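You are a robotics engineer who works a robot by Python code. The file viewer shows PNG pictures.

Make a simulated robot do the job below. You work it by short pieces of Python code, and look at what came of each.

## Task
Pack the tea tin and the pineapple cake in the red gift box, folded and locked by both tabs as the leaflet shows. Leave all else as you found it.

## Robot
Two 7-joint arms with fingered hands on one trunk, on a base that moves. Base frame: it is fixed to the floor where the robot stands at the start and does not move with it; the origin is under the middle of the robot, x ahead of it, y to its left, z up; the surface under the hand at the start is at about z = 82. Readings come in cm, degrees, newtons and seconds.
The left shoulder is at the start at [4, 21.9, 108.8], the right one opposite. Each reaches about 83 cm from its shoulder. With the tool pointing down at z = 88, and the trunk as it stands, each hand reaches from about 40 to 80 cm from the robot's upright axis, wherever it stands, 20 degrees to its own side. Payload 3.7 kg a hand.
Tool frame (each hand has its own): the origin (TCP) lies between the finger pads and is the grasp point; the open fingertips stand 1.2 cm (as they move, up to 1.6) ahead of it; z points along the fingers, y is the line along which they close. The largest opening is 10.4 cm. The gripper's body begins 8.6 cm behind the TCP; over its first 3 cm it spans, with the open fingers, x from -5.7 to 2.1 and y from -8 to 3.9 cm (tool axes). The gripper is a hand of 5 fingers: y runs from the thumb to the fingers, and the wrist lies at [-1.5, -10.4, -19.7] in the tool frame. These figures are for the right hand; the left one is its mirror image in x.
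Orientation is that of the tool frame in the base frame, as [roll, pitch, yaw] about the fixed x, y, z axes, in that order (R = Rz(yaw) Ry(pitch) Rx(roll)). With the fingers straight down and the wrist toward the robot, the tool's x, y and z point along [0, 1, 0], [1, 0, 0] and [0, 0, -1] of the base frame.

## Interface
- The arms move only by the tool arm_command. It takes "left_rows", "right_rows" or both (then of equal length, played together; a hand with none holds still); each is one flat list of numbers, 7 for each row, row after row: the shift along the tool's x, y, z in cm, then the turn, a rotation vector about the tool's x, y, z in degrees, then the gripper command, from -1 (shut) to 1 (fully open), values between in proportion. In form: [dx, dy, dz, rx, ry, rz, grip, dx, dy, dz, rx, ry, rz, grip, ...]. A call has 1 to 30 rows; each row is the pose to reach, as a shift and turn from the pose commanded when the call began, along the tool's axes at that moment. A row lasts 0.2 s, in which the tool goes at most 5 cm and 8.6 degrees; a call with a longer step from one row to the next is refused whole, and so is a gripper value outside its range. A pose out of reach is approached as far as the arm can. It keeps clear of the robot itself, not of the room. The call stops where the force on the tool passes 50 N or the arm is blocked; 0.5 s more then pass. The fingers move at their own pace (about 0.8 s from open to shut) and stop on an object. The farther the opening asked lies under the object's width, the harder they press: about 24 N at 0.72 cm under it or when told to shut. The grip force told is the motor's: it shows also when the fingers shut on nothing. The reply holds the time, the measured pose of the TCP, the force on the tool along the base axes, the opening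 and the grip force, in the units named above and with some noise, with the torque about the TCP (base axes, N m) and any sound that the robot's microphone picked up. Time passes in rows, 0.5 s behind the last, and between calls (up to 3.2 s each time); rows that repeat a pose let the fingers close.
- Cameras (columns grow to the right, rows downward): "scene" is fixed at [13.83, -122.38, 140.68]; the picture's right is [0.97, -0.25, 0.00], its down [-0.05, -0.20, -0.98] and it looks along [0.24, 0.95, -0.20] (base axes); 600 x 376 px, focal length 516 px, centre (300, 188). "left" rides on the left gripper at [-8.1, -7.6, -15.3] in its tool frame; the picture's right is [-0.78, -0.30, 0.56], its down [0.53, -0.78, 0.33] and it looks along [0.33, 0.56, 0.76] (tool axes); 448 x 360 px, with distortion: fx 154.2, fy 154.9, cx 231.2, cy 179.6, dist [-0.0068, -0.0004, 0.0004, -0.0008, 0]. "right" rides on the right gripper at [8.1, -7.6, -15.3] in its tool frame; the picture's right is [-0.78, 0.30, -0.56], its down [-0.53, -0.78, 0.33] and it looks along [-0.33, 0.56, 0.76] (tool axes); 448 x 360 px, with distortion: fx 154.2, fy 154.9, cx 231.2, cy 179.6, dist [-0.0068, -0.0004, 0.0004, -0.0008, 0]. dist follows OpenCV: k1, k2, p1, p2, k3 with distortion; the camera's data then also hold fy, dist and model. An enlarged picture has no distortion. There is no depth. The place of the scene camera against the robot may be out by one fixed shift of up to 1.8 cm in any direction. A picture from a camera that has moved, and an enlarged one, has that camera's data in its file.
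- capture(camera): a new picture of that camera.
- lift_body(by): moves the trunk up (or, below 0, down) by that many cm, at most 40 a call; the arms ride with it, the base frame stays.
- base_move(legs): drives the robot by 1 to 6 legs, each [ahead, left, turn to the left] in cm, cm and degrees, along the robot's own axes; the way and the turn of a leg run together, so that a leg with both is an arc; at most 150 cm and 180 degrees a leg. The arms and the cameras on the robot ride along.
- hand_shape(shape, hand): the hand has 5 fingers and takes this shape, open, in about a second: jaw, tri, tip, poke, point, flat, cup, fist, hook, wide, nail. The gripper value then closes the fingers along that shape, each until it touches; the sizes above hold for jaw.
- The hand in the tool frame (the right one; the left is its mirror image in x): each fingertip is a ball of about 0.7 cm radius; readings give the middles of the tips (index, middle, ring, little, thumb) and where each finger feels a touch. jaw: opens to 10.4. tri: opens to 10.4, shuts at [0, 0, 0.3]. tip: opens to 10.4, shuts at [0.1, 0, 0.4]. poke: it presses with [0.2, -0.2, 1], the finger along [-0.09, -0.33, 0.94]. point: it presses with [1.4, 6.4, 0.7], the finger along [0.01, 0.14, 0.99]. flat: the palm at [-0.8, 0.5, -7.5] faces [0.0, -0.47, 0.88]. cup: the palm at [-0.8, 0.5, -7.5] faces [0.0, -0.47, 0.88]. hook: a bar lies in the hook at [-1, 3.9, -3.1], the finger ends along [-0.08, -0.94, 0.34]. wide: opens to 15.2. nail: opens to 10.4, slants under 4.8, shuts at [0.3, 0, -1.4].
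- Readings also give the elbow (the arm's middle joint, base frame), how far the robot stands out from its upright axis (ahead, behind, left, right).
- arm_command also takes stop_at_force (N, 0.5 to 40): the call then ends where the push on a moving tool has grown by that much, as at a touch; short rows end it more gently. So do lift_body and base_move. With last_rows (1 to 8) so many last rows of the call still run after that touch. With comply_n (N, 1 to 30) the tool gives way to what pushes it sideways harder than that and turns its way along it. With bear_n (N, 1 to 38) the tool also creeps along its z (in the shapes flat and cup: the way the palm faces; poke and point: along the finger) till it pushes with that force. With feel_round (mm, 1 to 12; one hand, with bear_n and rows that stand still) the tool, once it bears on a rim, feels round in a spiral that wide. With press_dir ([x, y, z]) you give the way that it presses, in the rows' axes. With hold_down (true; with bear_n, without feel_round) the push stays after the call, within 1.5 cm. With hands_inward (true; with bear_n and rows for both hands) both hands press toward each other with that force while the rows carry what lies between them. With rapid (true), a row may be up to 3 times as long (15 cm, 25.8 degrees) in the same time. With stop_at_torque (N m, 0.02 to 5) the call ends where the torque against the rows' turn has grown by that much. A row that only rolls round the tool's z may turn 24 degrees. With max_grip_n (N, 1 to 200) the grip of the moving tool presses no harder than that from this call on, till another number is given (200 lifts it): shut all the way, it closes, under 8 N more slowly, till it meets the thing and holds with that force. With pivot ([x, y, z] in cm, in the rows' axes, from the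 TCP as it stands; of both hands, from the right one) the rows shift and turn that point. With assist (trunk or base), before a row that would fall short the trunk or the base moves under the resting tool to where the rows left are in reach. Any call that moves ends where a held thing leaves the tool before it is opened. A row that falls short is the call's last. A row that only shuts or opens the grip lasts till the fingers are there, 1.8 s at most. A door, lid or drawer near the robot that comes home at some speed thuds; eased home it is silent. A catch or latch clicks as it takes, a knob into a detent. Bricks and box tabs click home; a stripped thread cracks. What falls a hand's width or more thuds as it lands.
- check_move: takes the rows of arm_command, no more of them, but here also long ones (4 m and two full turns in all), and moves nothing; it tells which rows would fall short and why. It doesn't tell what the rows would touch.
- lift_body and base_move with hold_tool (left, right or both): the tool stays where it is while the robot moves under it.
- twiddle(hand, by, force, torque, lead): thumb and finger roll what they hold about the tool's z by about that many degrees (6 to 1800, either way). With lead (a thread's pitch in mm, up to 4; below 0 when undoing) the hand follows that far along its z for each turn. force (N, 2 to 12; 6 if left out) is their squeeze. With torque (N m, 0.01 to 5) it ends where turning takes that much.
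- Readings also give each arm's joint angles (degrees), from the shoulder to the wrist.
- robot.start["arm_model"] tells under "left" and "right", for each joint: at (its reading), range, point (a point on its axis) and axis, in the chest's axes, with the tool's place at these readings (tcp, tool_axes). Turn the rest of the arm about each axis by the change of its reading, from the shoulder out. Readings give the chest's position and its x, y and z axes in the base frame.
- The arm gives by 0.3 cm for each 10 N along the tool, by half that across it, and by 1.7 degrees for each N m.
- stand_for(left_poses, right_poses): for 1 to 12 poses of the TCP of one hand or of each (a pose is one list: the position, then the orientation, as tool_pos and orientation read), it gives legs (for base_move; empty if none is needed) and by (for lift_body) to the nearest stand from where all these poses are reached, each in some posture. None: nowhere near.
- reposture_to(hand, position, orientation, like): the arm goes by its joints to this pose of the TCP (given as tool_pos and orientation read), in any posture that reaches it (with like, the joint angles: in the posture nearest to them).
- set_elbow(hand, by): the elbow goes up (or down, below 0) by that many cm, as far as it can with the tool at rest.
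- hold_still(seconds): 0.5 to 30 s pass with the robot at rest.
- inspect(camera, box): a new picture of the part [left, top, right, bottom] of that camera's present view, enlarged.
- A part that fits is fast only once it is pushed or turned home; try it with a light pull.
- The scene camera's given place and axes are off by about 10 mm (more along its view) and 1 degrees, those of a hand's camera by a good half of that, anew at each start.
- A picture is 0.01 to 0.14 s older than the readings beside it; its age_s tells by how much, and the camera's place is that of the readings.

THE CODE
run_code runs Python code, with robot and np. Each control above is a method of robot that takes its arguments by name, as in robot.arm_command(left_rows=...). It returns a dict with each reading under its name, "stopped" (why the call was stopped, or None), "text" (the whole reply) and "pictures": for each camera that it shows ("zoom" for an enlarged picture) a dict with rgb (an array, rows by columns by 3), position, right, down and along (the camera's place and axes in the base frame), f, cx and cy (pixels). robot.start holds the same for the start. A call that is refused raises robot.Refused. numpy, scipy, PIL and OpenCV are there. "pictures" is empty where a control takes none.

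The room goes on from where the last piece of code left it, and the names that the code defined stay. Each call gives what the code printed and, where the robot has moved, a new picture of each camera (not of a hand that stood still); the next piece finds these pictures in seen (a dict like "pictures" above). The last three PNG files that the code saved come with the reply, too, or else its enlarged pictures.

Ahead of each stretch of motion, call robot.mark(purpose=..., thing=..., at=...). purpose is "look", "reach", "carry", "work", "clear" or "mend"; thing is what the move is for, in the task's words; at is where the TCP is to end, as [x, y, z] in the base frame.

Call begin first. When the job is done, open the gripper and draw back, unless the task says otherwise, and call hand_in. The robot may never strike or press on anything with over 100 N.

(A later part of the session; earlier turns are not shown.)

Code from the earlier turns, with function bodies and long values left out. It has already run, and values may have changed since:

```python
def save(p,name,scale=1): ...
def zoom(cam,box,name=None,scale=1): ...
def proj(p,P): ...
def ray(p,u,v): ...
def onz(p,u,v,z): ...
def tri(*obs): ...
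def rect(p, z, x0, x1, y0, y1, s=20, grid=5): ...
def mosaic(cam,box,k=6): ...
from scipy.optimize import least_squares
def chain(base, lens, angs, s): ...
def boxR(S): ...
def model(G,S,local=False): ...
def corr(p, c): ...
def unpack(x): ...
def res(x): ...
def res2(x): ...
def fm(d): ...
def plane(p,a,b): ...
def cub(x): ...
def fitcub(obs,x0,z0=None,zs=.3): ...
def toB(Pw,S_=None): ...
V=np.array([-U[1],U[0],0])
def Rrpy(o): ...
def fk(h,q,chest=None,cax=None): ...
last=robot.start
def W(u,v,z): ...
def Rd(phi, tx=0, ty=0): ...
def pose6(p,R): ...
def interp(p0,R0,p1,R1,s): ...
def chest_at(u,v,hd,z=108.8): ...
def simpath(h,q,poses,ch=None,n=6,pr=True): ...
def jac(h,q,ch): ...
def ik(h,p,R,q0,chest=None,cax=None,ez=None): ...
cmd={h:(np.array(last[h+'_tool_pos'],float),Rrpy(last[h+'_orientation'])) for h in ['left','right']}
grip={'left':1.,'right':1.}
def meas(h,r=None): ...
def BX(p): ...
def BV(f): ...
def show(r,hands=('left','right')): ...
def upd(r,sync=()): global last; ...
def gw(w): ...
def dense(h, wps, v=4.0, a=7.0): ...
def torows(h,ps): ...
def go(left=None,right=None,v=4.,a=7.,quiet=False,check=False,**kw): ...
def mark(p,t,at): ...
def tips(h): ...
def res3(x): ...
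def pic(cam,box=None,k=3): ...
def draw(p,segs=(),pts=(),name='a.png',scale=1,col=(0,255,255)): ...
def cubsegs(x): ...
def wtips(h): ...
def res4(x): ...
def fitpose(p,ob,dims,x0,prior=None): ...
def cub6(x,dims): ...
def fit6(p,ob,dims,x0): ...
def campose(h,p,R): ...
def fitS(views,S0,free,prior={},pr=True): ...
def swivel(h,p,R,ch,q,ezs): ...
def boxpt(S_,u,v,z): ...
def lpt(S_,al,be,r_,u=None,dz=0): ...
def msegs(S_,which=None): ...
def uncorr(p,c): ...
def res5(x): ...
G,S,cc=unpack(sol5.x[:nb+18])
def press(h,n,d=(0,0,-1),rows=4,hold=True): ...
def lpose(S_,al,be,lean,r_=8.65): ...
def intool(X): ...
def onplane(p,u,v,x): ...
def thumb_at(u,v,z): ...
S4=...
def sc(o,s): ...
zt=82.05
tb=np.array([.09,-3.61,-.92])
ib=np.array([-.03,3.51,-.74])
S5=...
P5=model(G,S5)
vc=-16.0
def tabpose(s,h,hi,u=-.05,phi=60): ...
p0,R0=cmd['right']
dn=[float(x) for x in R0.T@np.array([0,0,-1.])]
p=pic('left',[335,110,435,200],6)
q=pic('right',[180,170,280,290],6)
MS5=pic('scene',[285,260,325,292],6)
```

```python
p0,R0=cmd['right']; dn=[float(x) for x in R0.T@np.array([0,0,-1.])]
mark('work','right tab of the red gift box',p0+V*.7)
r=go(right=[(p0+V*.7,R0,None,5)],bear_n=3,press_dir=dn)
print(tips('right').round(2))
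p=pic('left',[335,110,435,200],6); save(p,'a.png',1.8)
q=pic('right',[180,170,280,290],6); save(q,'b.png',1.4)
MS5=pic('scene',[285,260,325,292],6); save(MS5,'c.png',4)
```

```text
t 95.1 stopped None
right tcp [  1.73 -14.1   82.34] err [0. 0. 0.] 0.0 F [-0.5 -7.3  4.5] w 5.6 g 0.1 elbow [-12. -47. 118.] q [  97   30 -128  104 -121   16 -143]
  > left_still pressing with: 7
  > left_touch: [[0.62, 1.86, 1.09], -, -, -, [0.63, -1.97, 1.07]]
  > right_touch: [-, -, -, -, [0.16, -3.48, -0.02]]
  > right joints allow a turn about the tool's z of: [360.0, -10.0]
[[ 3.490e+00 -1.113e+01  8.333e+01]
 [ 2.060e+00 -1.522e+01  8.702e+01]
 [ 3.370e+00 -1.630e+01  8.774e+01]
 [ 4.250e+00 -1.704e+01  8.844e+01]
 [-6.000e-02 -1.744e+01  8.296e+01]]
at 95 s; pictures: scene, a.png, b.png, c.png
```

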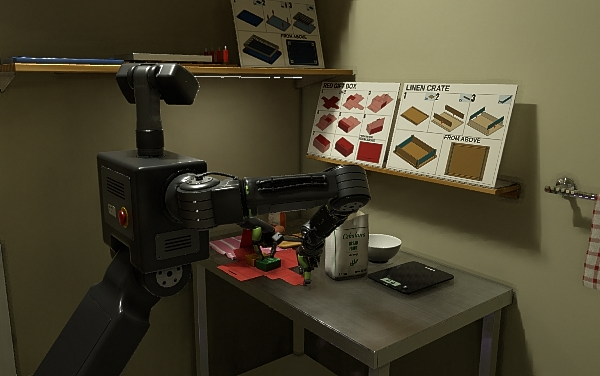

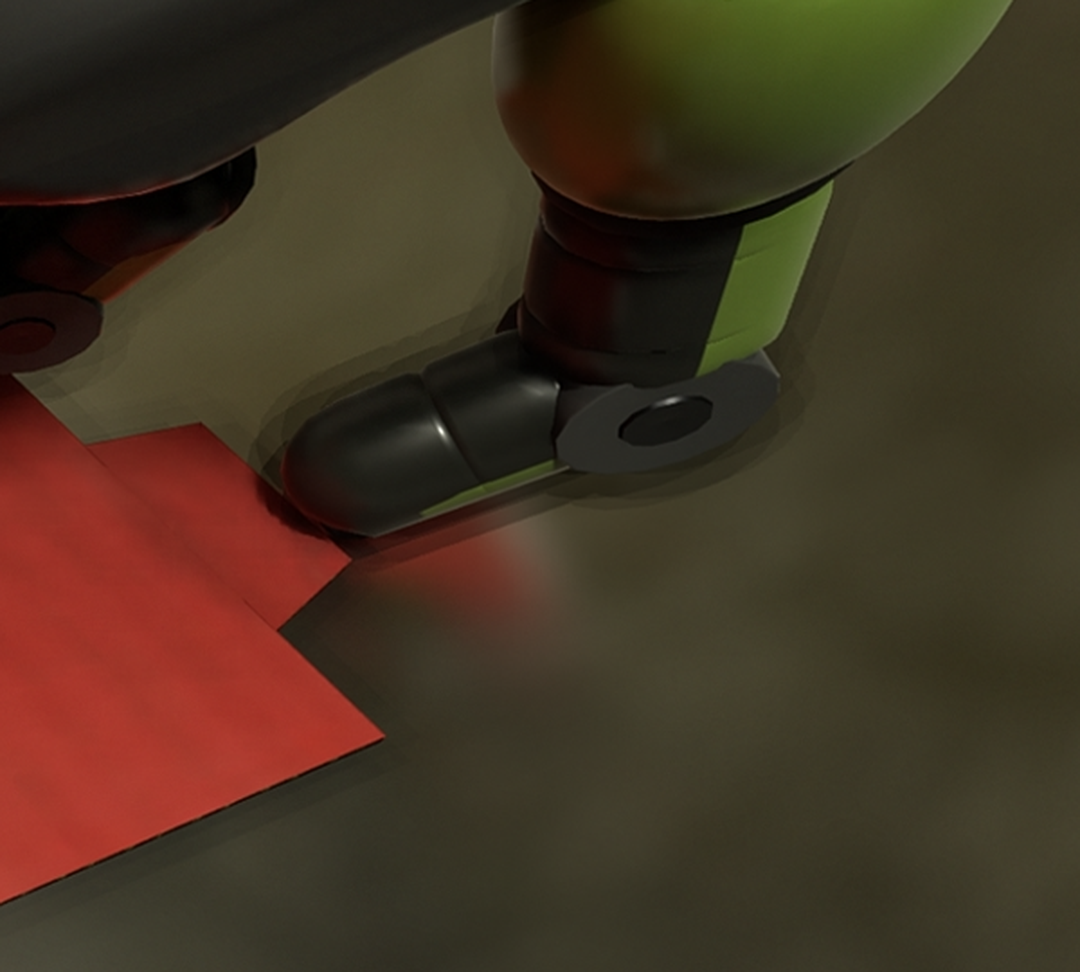

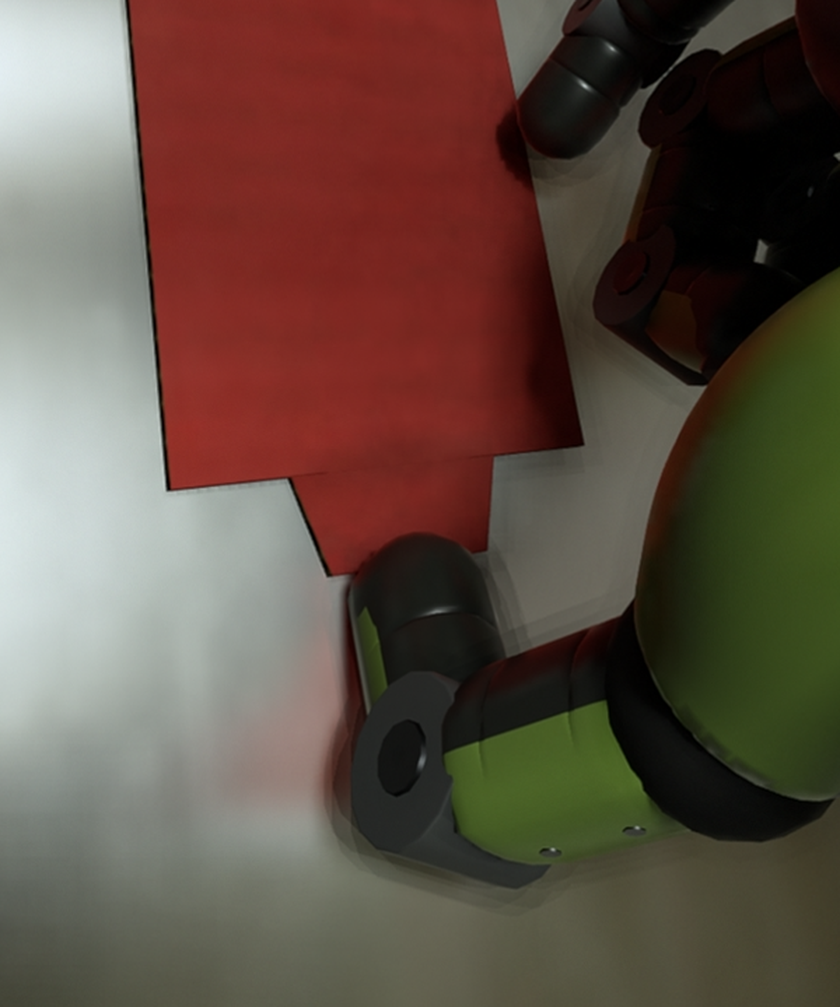

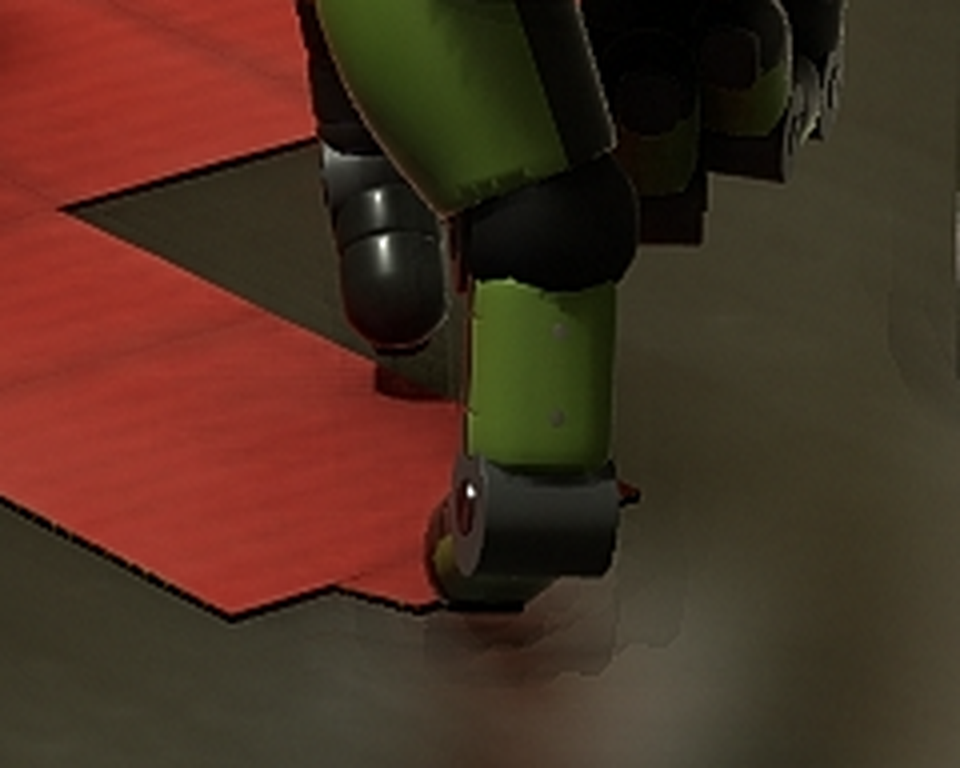

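```python
p0,R0=cmd['right']
mark('work','right flap of the red gift box',p0+[0,0,2.2])
def arc(a): a=np.radians(a); return p0+V*(8.75*(1-np.cos(a))-.12)+np.array([0,0,8.75*np.sin(a)+.1]),R0
r=go(right=[arc(a) for a in (1.5,3.5,6,9,12,15)])
print(tips('right').round(2))
p=pic('left',[335,100,435,200],6); save(p,'a.png',1.6)
q=pic('right',[180,170,280,290],6); save(q,'b.png',1.4)
MS5=pic('scene',[285,260,325,292],6); save(MS5,'c.png',4)
```

```text
t 97.4 stopped None
right tcp [  1.8  -13.6   84.56] err [ 0.06  0.32 -0.14] 0.3 F [-0.4  0.5  0.5] w 5.55 g 0.1 elbow [-12. -47. 120.] q [ 101   30 -129  106 -118   17 -144]
  > left_still pressing with: 7
  > left_touch: [[0.55, 1.89, 1.08], -, -, -, [0.61, -1.9, 1.12]]
  > right joints allow a turn about the tool's z of: [350.0, 0.0]
[[ 3.550e+00 -1.064e+01  8.557e+01]
 [ 2.110e+00 -1.475e+01  8.924e+01]
 [ 3.410e+00 -1.583e+01  8.995e+01]
 [ 4.300e+00 -1.657e+01  9.065e+01]
 [-6.000e-02 -1.678e+01  8.516e+01]]
at 97 s; pictures: scene, right, a.png, b.png, c.png
```

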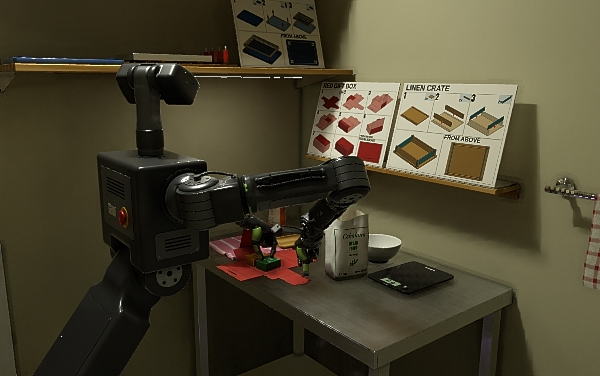

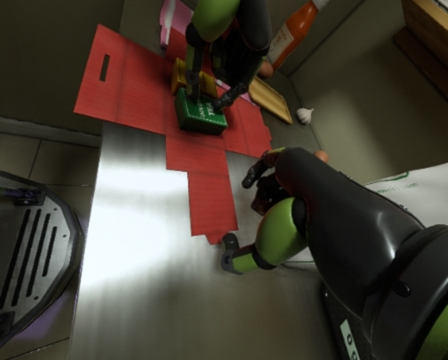

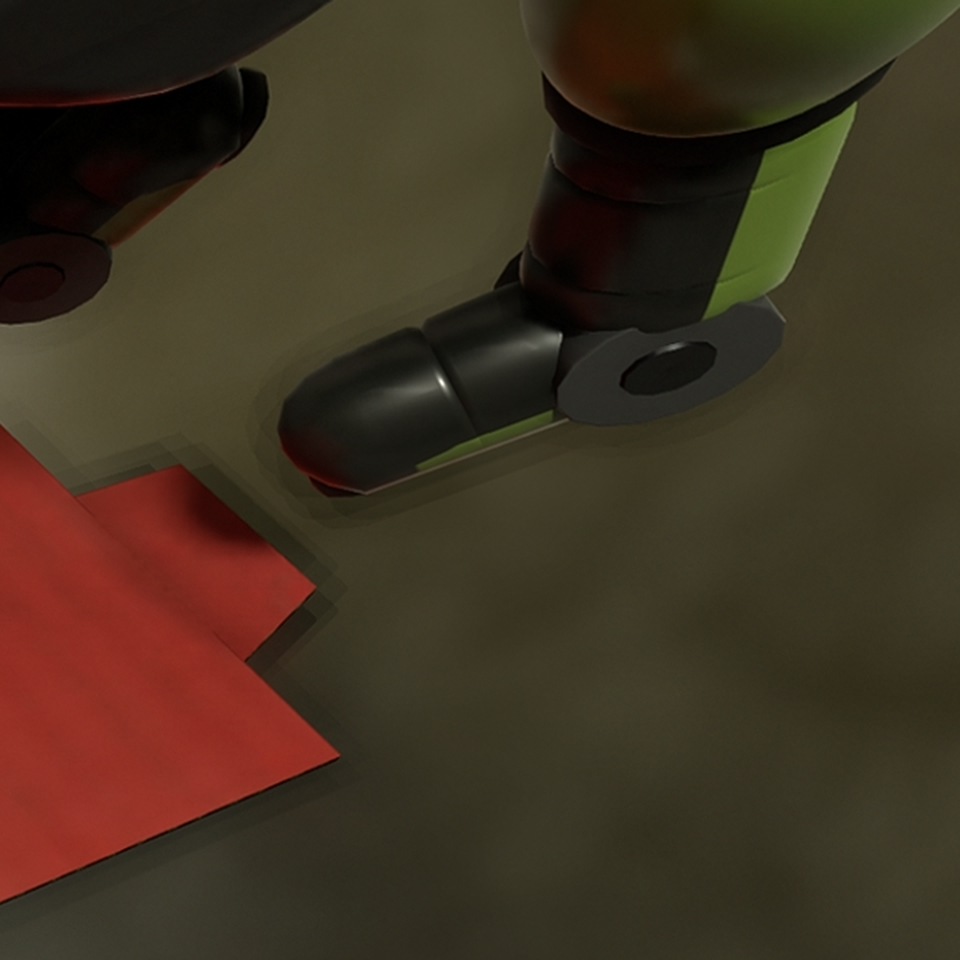

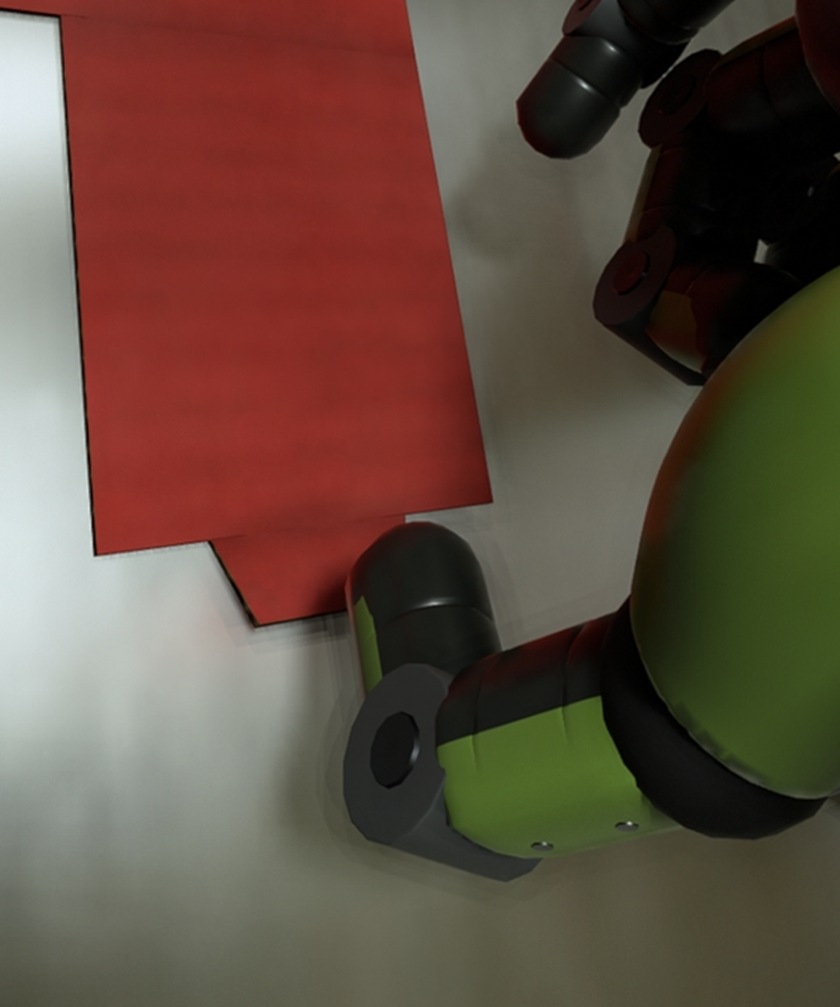

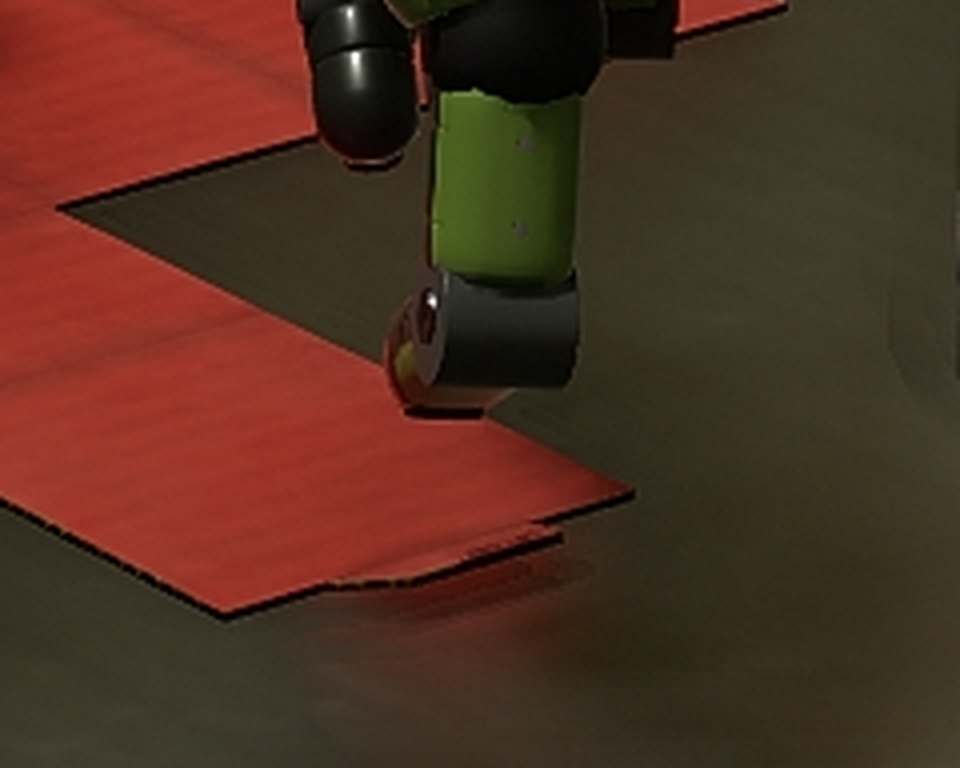

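```python
S5=fitS([(q,sc(dict(RFF=(96,554),RTbF=(212,541),RTtF=(257,624),RTbB=(405,513),RFB=(493,501),RWN=(63,16)),1.4),1.5),(p,sc(dict(RFF=(340,755),RTbF=(246,659),RTtF=(316,587),RTtB=(180,465),RTbB=(77,496)),1.6),2)],S4,['z','rt','x','y'])
P5=model(G,S5)
for k in ['RTbF','RTbB','RTtF','RTtB']: print(k,BX(P5[k]).round(2),end='; ')
vc=BX((P5['RTbF']+P5['RTbB'])/2)[1]; zt=82.02
tb=np.array([.25,-2.89,-1.43]); ib=np.array([0,2.83,-1.3])
def tp(s,h,hi=1.05): return tabpose(s,h,hi,u=.15,phi=58)
cmd['right']=meas('right')
mark('work','right tab of the red gift box',tp(.5,1.35)[0])
go(right=[(*tp(2.3,2.2,2.5),gw(4.2)),tp(2.5,1.4,1.7),tp(2.4,.95,1.2),(*tp(2.4,.95,1.2),None,1)],v=1,a=4); print(tips('right').round(2))
cmd['right']=meas('right')
r=go(right=[tp(2.1,.78),tp(1.8,.76),tp(1.55,.78),tp(1.42,1.0),tp(1.22,1.2),tp(.9,1.3),tp(.5,1.35)],v=.3,a=3)
print(tips('right').round(2))
p=pic('left',[335,100,435,200],6); save(p,'a.png',1.6)
q=pic('right',[180,170,280,290],6); save(q,'b.png',1.4)
MS5=pic('scene',[285,260,325,292],6); save(MS5,'c.png',4)
```

```text
z=82.31 rt=13.48 x=40.74 y=35.59 | centre [-0.52  4.28 82.31] turn -0.4 rms 1.0 max 1.8
RTbF [ -1.01 -15.67  82.31]; RTbB [  2.18 -15.69  82.31]; RTtF [ -0.62 -16.79  82.57]; RTtB [  1.77 -16.81  82.58]; t 98.7 stopped None
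right tcp [  2.   -15.63  81.87] err [0.06 0.05 0.13] 0.1 F [ 0.   0.3 -0.7] w 4.16 g 0.0 elbow [-13. -49. 118.] q [  96   33 -128  104 -123   18 -142]
  > left_still pressing with: 7
  > left_touch: [[0.48, 1.89, 1.07], -, -, -, [0.63, -2.04, 1.03]]
  > right joints allow a turn about the tool's z of: [360.0, -10.0]
[[  3.42 -13.33  83.48]
 [  2.3  -16.73  86.56]
 [  3.57 -17.85  87.28]
 [  4.49 -18.51  87.88]
 [  0.35 -18.11  83.19]]
t 101.4 stopped None
right tcp [  1.86 -13.98  81.78] err [-0.01 -0.08 -0.07] 0.2 F [ 0.8 -0.9  0.5] w 4.23 g 0.0 elbow [-11. -45. 120.] q [ 100   26 -131  102 -113   20 -145]
  > left_still pressing with: 7
  > left_touch: [[0.49, 1.89, 1.03], -, -, -, [0.6, -2.14, 1.07]]
  > right_touch: [-, -, -, -, [0.75, -2.33, -0.86]]
  > right joints allow a turn about the tool's z of: [350.0, 0.0]
[[  3.35 -11.56  83.12]
 [  2.4  -14.69  86.52]
 [  3.7  -15.75  87.27]
 [  4.66 -16.36  87.87]
 [  0.26 -16.27  83.38]]
at 101 s; pictures: scene, right, a.png, b.png, c.png
```

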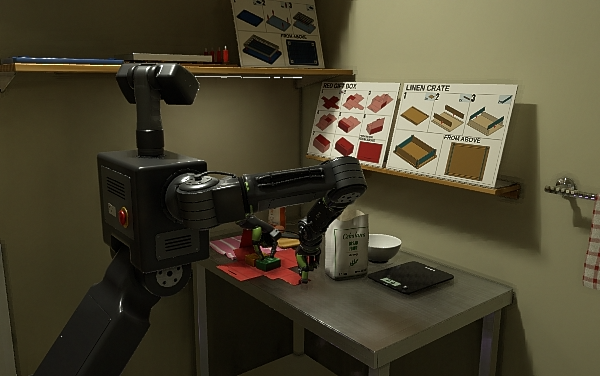

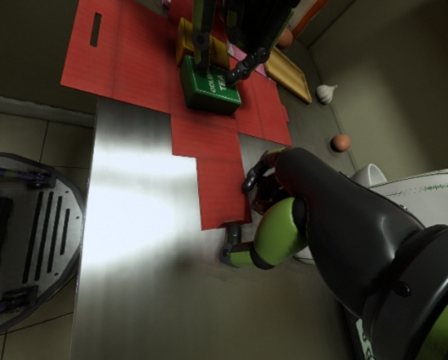

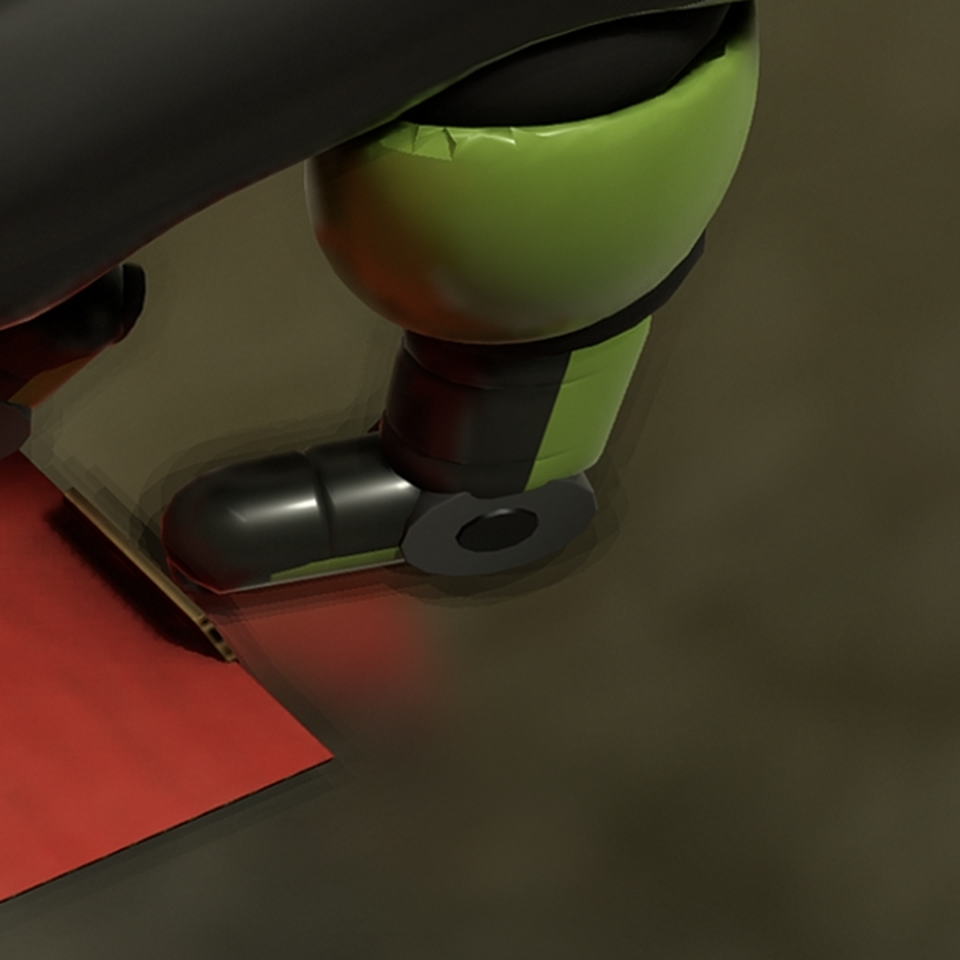

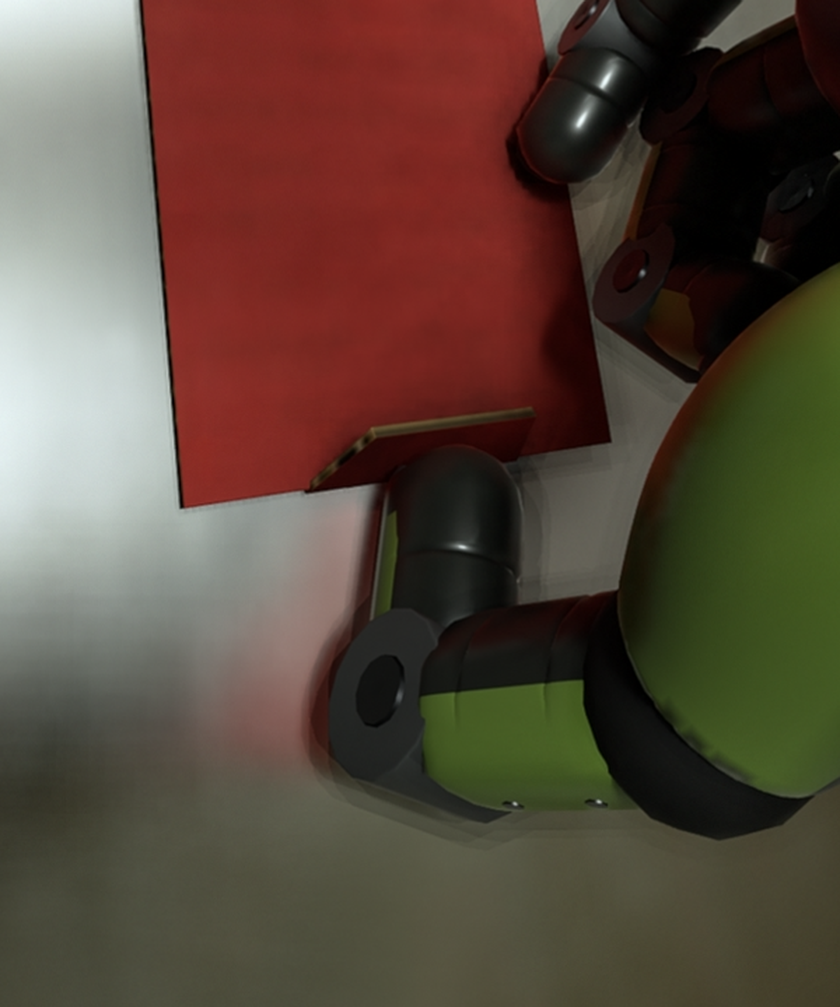

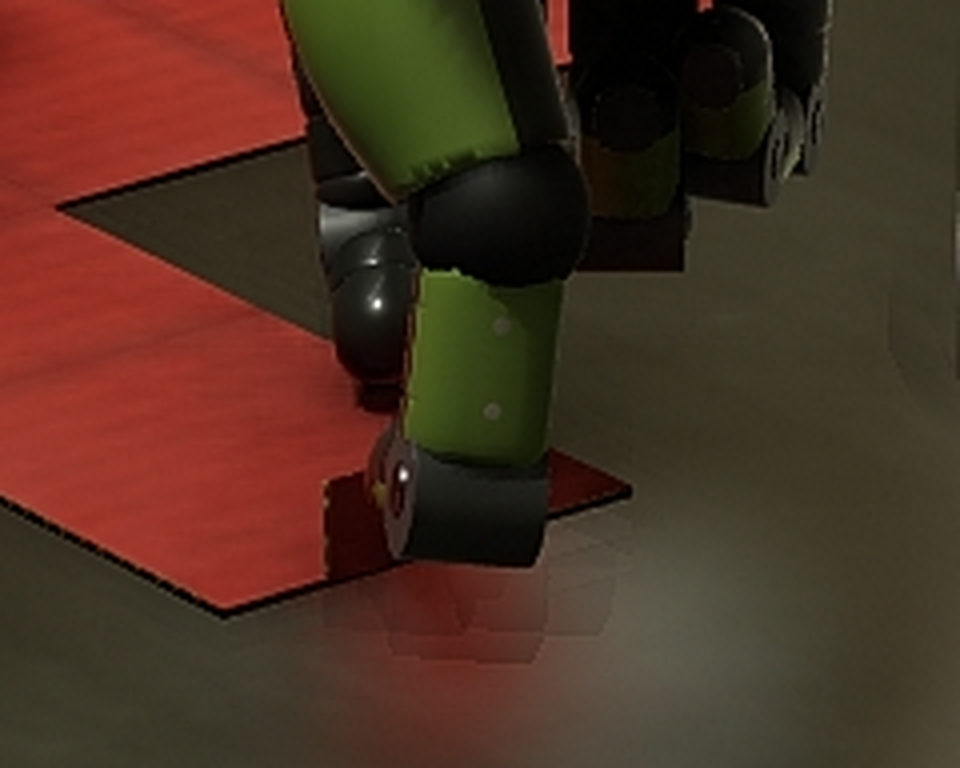

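```python
mark('work','right tab of the red gift box',tp(-.1,1.15)[0])
r=go(right=[tp(.2,1.35,1.15),tp(-.05,1.25,1.15),(*tp(-.12,1.13,1.15),None,1),(*tp(-.12,1.13,1.15),None,3)],v=.3,a=3)
q=pic('right',[180,170,280,290],6); save(q,'a.png',1.4); qa=q
R0=tp(.5,1.35)[1]; pA=tp(.5,1.35)[0]
def lift(be):
    b=np.radians(be); rr,hh=7.59-.3,.62
    return pA+V*(rr-(rr*np.cos(b)-hh*np.sin(b)))+np.array([0,0,rr*np.sin(b)+hh*np.cos(b)-hh]),R0
mark('work','right flap of the red gift box',lift(45)[0])
r=go(right=[tp(.15,1.33,1.15),tp(.45,1.35)]+[lift(b) for b in (4,9,15,22,30,38,45)],v=1.2,a=3)
print(tips('right').round(2))
p=pic('left',[305,90,435,200],6); save(p,'c.png',1.3)
q=pic('right',[150,170,280,320],6); save(q,'b.png',1.1)
```

```text
t 103.0 stopped None
right tcp [  1.86 -13.21  81.8 ] err [-0.05  0.    0.  ] 0.3 F [-0.1 -0.3  0.9] w 4.2 g 0.1 elbow [-11. -46. 118.] q [  96   28 -127  103 -121   20 -141]
  > left_mean force: [-0.12, 0.51, 7.6]
  > left_still pressing with: 7
  > left_touch: [[0.53, 1.89, 1.14], -, -, -, [0.46, -2.02, 1.06]]
  > right_mean force: [0.17, -0.22, 0.61]
  > right_touch: [-, -, -, -, [0.73, -2.4, -0.83]]
  > right joints allow a turn about the tool's z of: [350.0, -10.0]
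t 105.2 stopped None
right tcp [  2.02 -11.38  86.69] err [ 0.15 -0.06 -0.14] 0.2 F [0.4 0.6 1. ] w 4.2 g 0.0 elbow [-11. -43. 123.] q [ 107   22 -130  104 -104   22 -146]
  > left_still pressing with: 7
  > left_touch: [[0.61, 1.89, 1.09], -, -, -, [0.49, -1.88, 1.1]]
  > right joints allow a turn about the tool's z of: [340.0, 0.0]
[[  3.51  -8.95  88.03]
 [  2.56 -12.08  91.43]
 [  3.87 -13.14  92.18]
 [  4.82 -13.74  92.78]
 [  0.35 -13.72  88.26]]
at 105 s; pictures: scene, right, a.png, c.png, b.png
```

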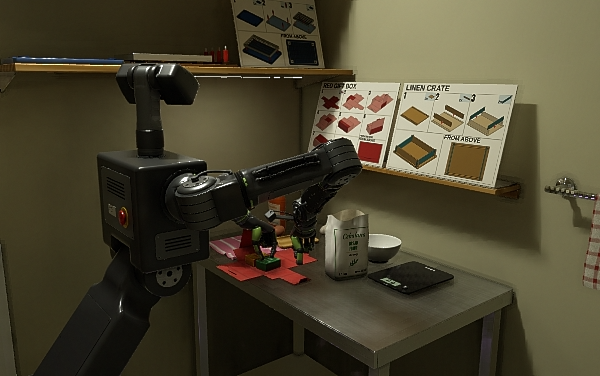

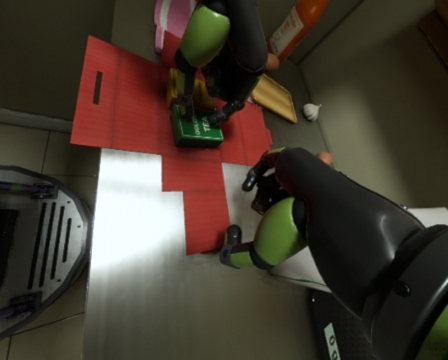

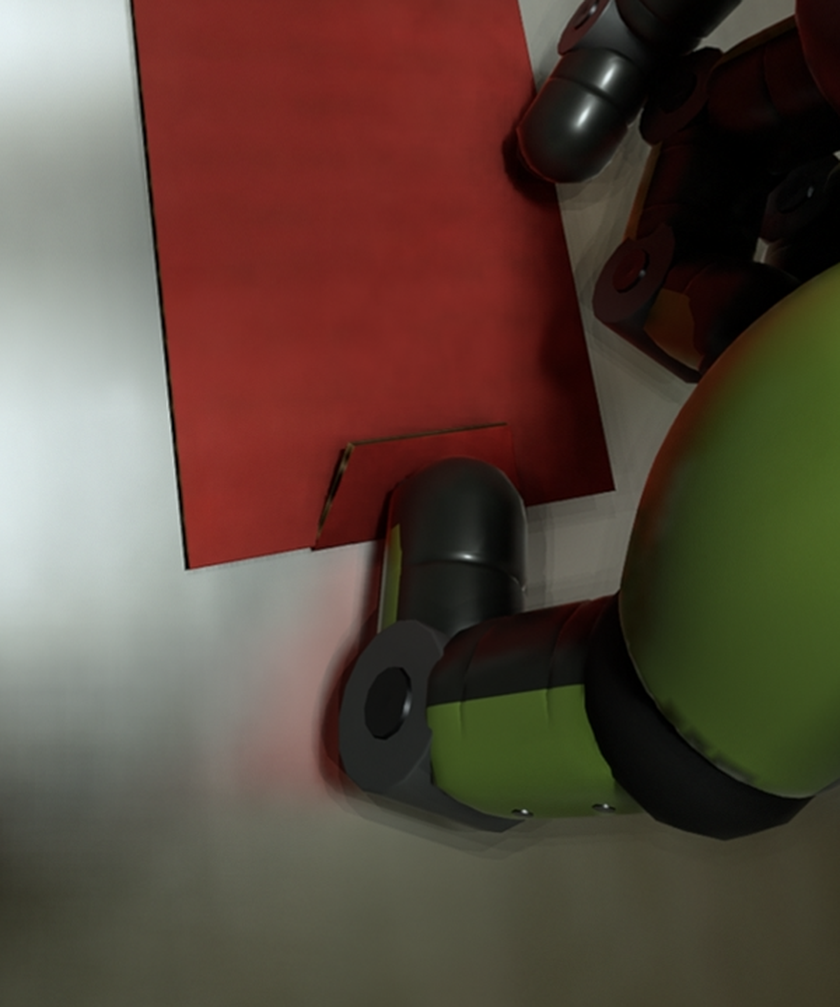

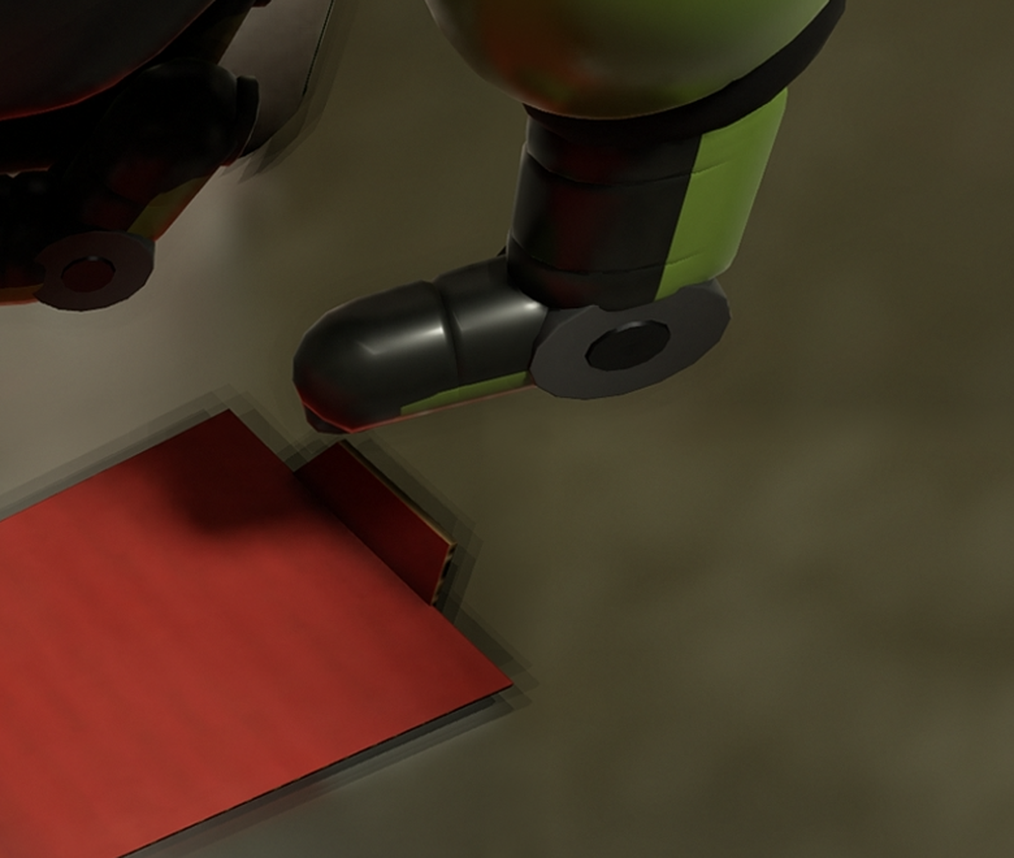

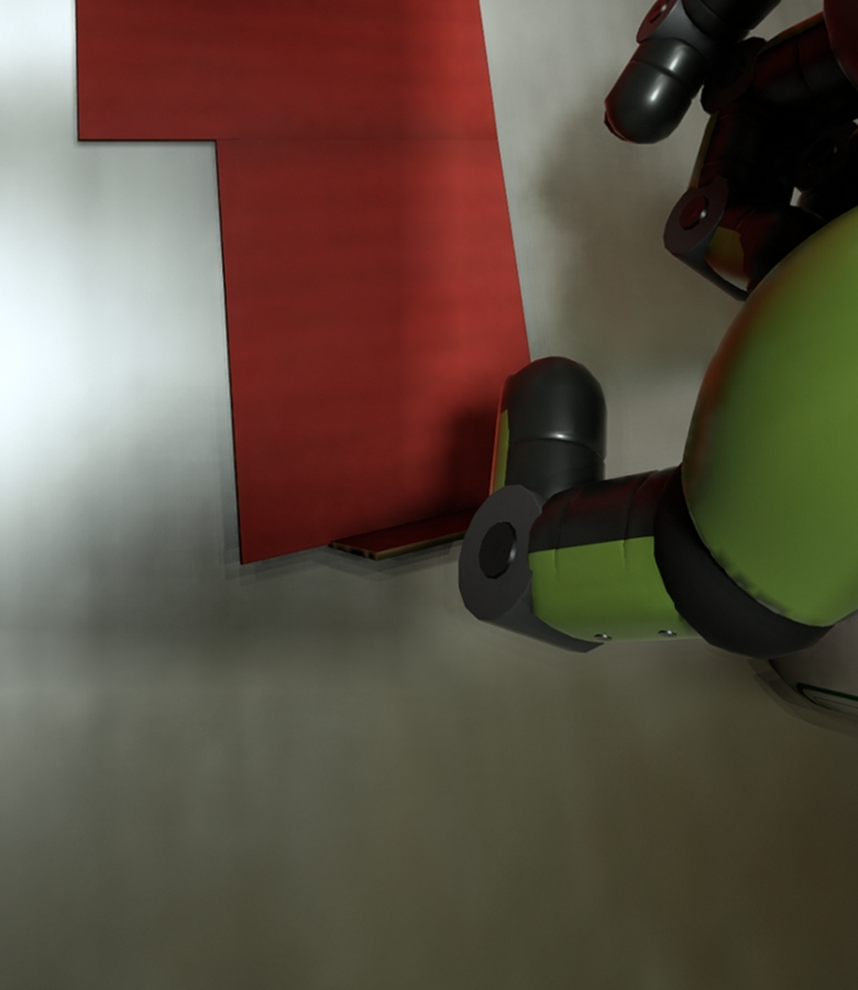

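```python
Sa=fitS([(qa,sc(dict(RFF=(188,569),RTtF=(352,444),RTtB=(506,424),RFB=(615,490)),1.4),1.5)],dict(S5,rt=150,z=82.22),['rt','x','y'])
S6=fitS([(q,sc(dict(RFF=(242,563),RTbF=(332,543),RTtF=(375,552),RWN=(217,139),RWF=(79,138)),1.1),1.5),(p,sc(dict(RFF=(513,684),RTbF=(431,604),RTtF=(449,546),RTtB=(339,442),RTbB=(294,472),RFB=(229,409)),1.3),2)],dict(S5,rt=70),['z','rt','rf','rw','x','y'],dict(rw=(0,1),z=(82.25,.06)))
P6=model(G,S6)
for k in ['RWN','RFF','RTbF','RTbB','RTtF','RTtB']: print(k,BX(P6[k]).round(2),end='; ')
MS5=pic('scene',[275,255,325,292],6); save(MS5,'c.png',3.5)
```

```text
rt=156.71 x=40.76 y=35.51 | centre [-0.54  4.2  82.22] turn -0.4 rms 0.9 max 1.9
z=82.29 rt=78.90 rf=1.87 rw=1.28 x=40.58 y=35.70 | centre [-0.63  4.45 82.29] turn -0.4 rms 1.0 max 3.3
RWN [-2.71 -7.9  82.39]; RFF [ -2.76 -15.48  82.8 ]; RTbF [ -1.12 -15.49  82.81]; RTbB [  2.07 -15.51  82.81]; RTtF [ -0.73 -15.65  83.95]; RTtB [  1.67 -15.67  83.95];
at 105 s; pictures: c.png
```

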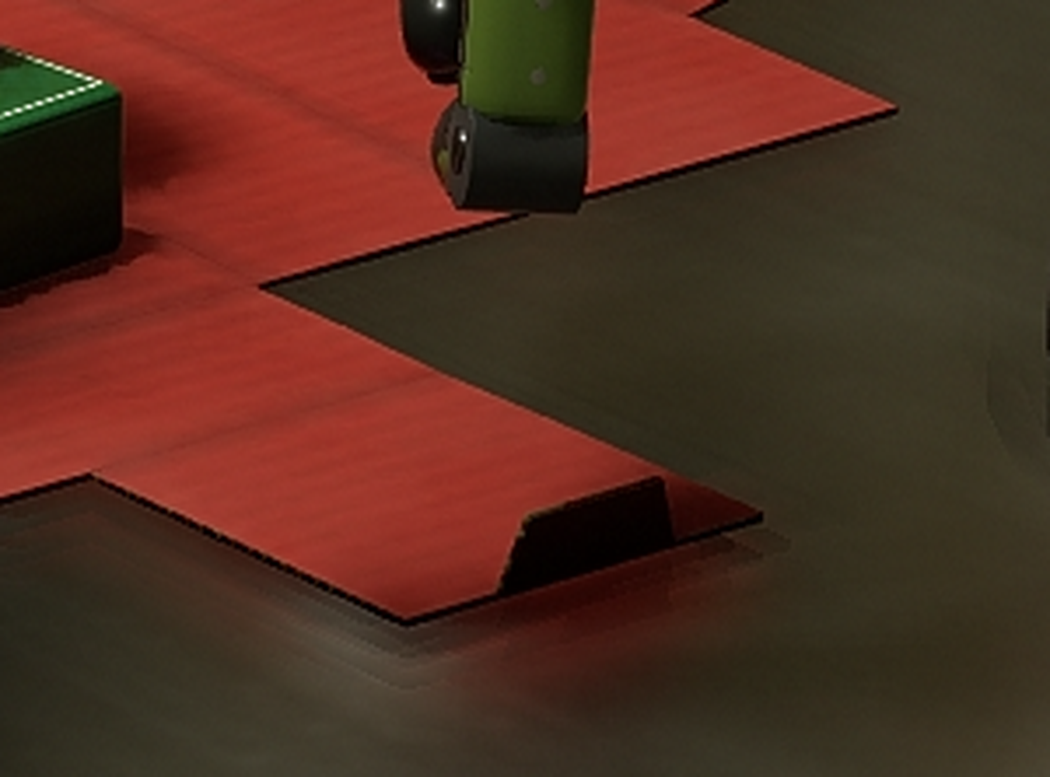

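```python
def rpt(S_,al,be,r_,u=None,dz=-.08):
    o,z=chain(G['b'],[G['hr']],[al,be],r_); A=np.radians(al+be)
    return boxpt(S_,G['n']/2 if u is None else u,-(o-dz*np.sin(A)),z+dz*np.cos(A))
rR=5.15
gR=rpt(S6,S6['rw'],S6['rf'],rR); print(BX(gR))
Rr=Rd(-.4,0,8); offR=np.array([0.03,0,.33])
tR=gR-Rr@offR; tR[2]=83.2
mark('reach','right flap of the red gift box',tR)
r=upd(robot.hand_shape(shape='tip',hand='right')); grip['right']=1.; cmd['right']=meas('right')
go(right=[(tR+[0,0,3.2],Rd(12,0,7),gw(7.8)),(tR+[0,0,.7],Rr,None,3),(tR+[0,0,.7],Rr,None,1)],v=2.5)
cmd['right']=meas('right')
r=go(right=[(tR-[0,0,.35],Rr,None,5)],stop_at_force=1.5)
print(last['right_fingertips'],tips('right').round(2))
q=pic('right',[170,140,330,300],6); draw(q,msegs(S6),wtips('right'),'b.png')
p=pic('left',[290,100,420,230],6); draw(p,msegs(S6),wtips('right'),'c.png',1.3)
```

```text
[  0.48953753 -13.06466792  82.59484358]
t 108.7 stopped None
right tcp [  0.26 -13.13  84.03] err [-0.23  0.01  0.13] 0.6 F [ 0.1 -0.5  0.6] w 7.64 g 0.1 elbow [-11. -45. 114.] q [  88   26 -114  116 -144   69  -68]
  > left_still pressing with: 7
  > left_touch: [[0.49, 1.86, 1.1], -, -, -, [0.54, -2.1, 1.1]]
  > right joints allow a turn about the tool's z of: [290.0, -90.0]
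t 110.3 stopped stopped in row 5 (right hand): the force on the tool changed by as much as was asked; the commanded pose now lies on the row's line, as far along as the tool got
right tcp [  0.44 -13.13  83.05] err [0. 0. 0.] 0.0 F [-0.1 -0.7 -0.9] w 7.62 g 0.0 elbow [-11. -44. 114.] q [  87   25 -114  115 -144   68  -69]
  > left_still pressing with: 7
  > left_touch: [[0.47, 1.92, 1.09], -, -, -, [0.6, -2.03, 1.1]]
  > right joints allow a turn about the tool's z of: [320.0, -90.0]
  > stopped in row 5 (right hand): the force on the tool changed by as much as was asked; the commanded pose now lies on the row's line, as far along as the tool got
[[0.02, 4.55, 0.4], [-0.83, -0.47, -4.73], [-2.5, -0.7, -5.47], [-3.63, -0.78, -6.2], [0.04, -4.76, 0.27]] [[ 4.990e+00 -1.308e+01  8.265e+01]
 [-3.000e-02 -1.460e+01  8.762e+01]
 [-2.700e-01 -1.636e+01  8.812e+01]
 [-3.500e-01 -1.758e+01  8.869e+01]
 [-4.320e+00 -1.302e+01  8.280e+01]]
at 110 s; pictures: scene, right, b.png, c.png
```

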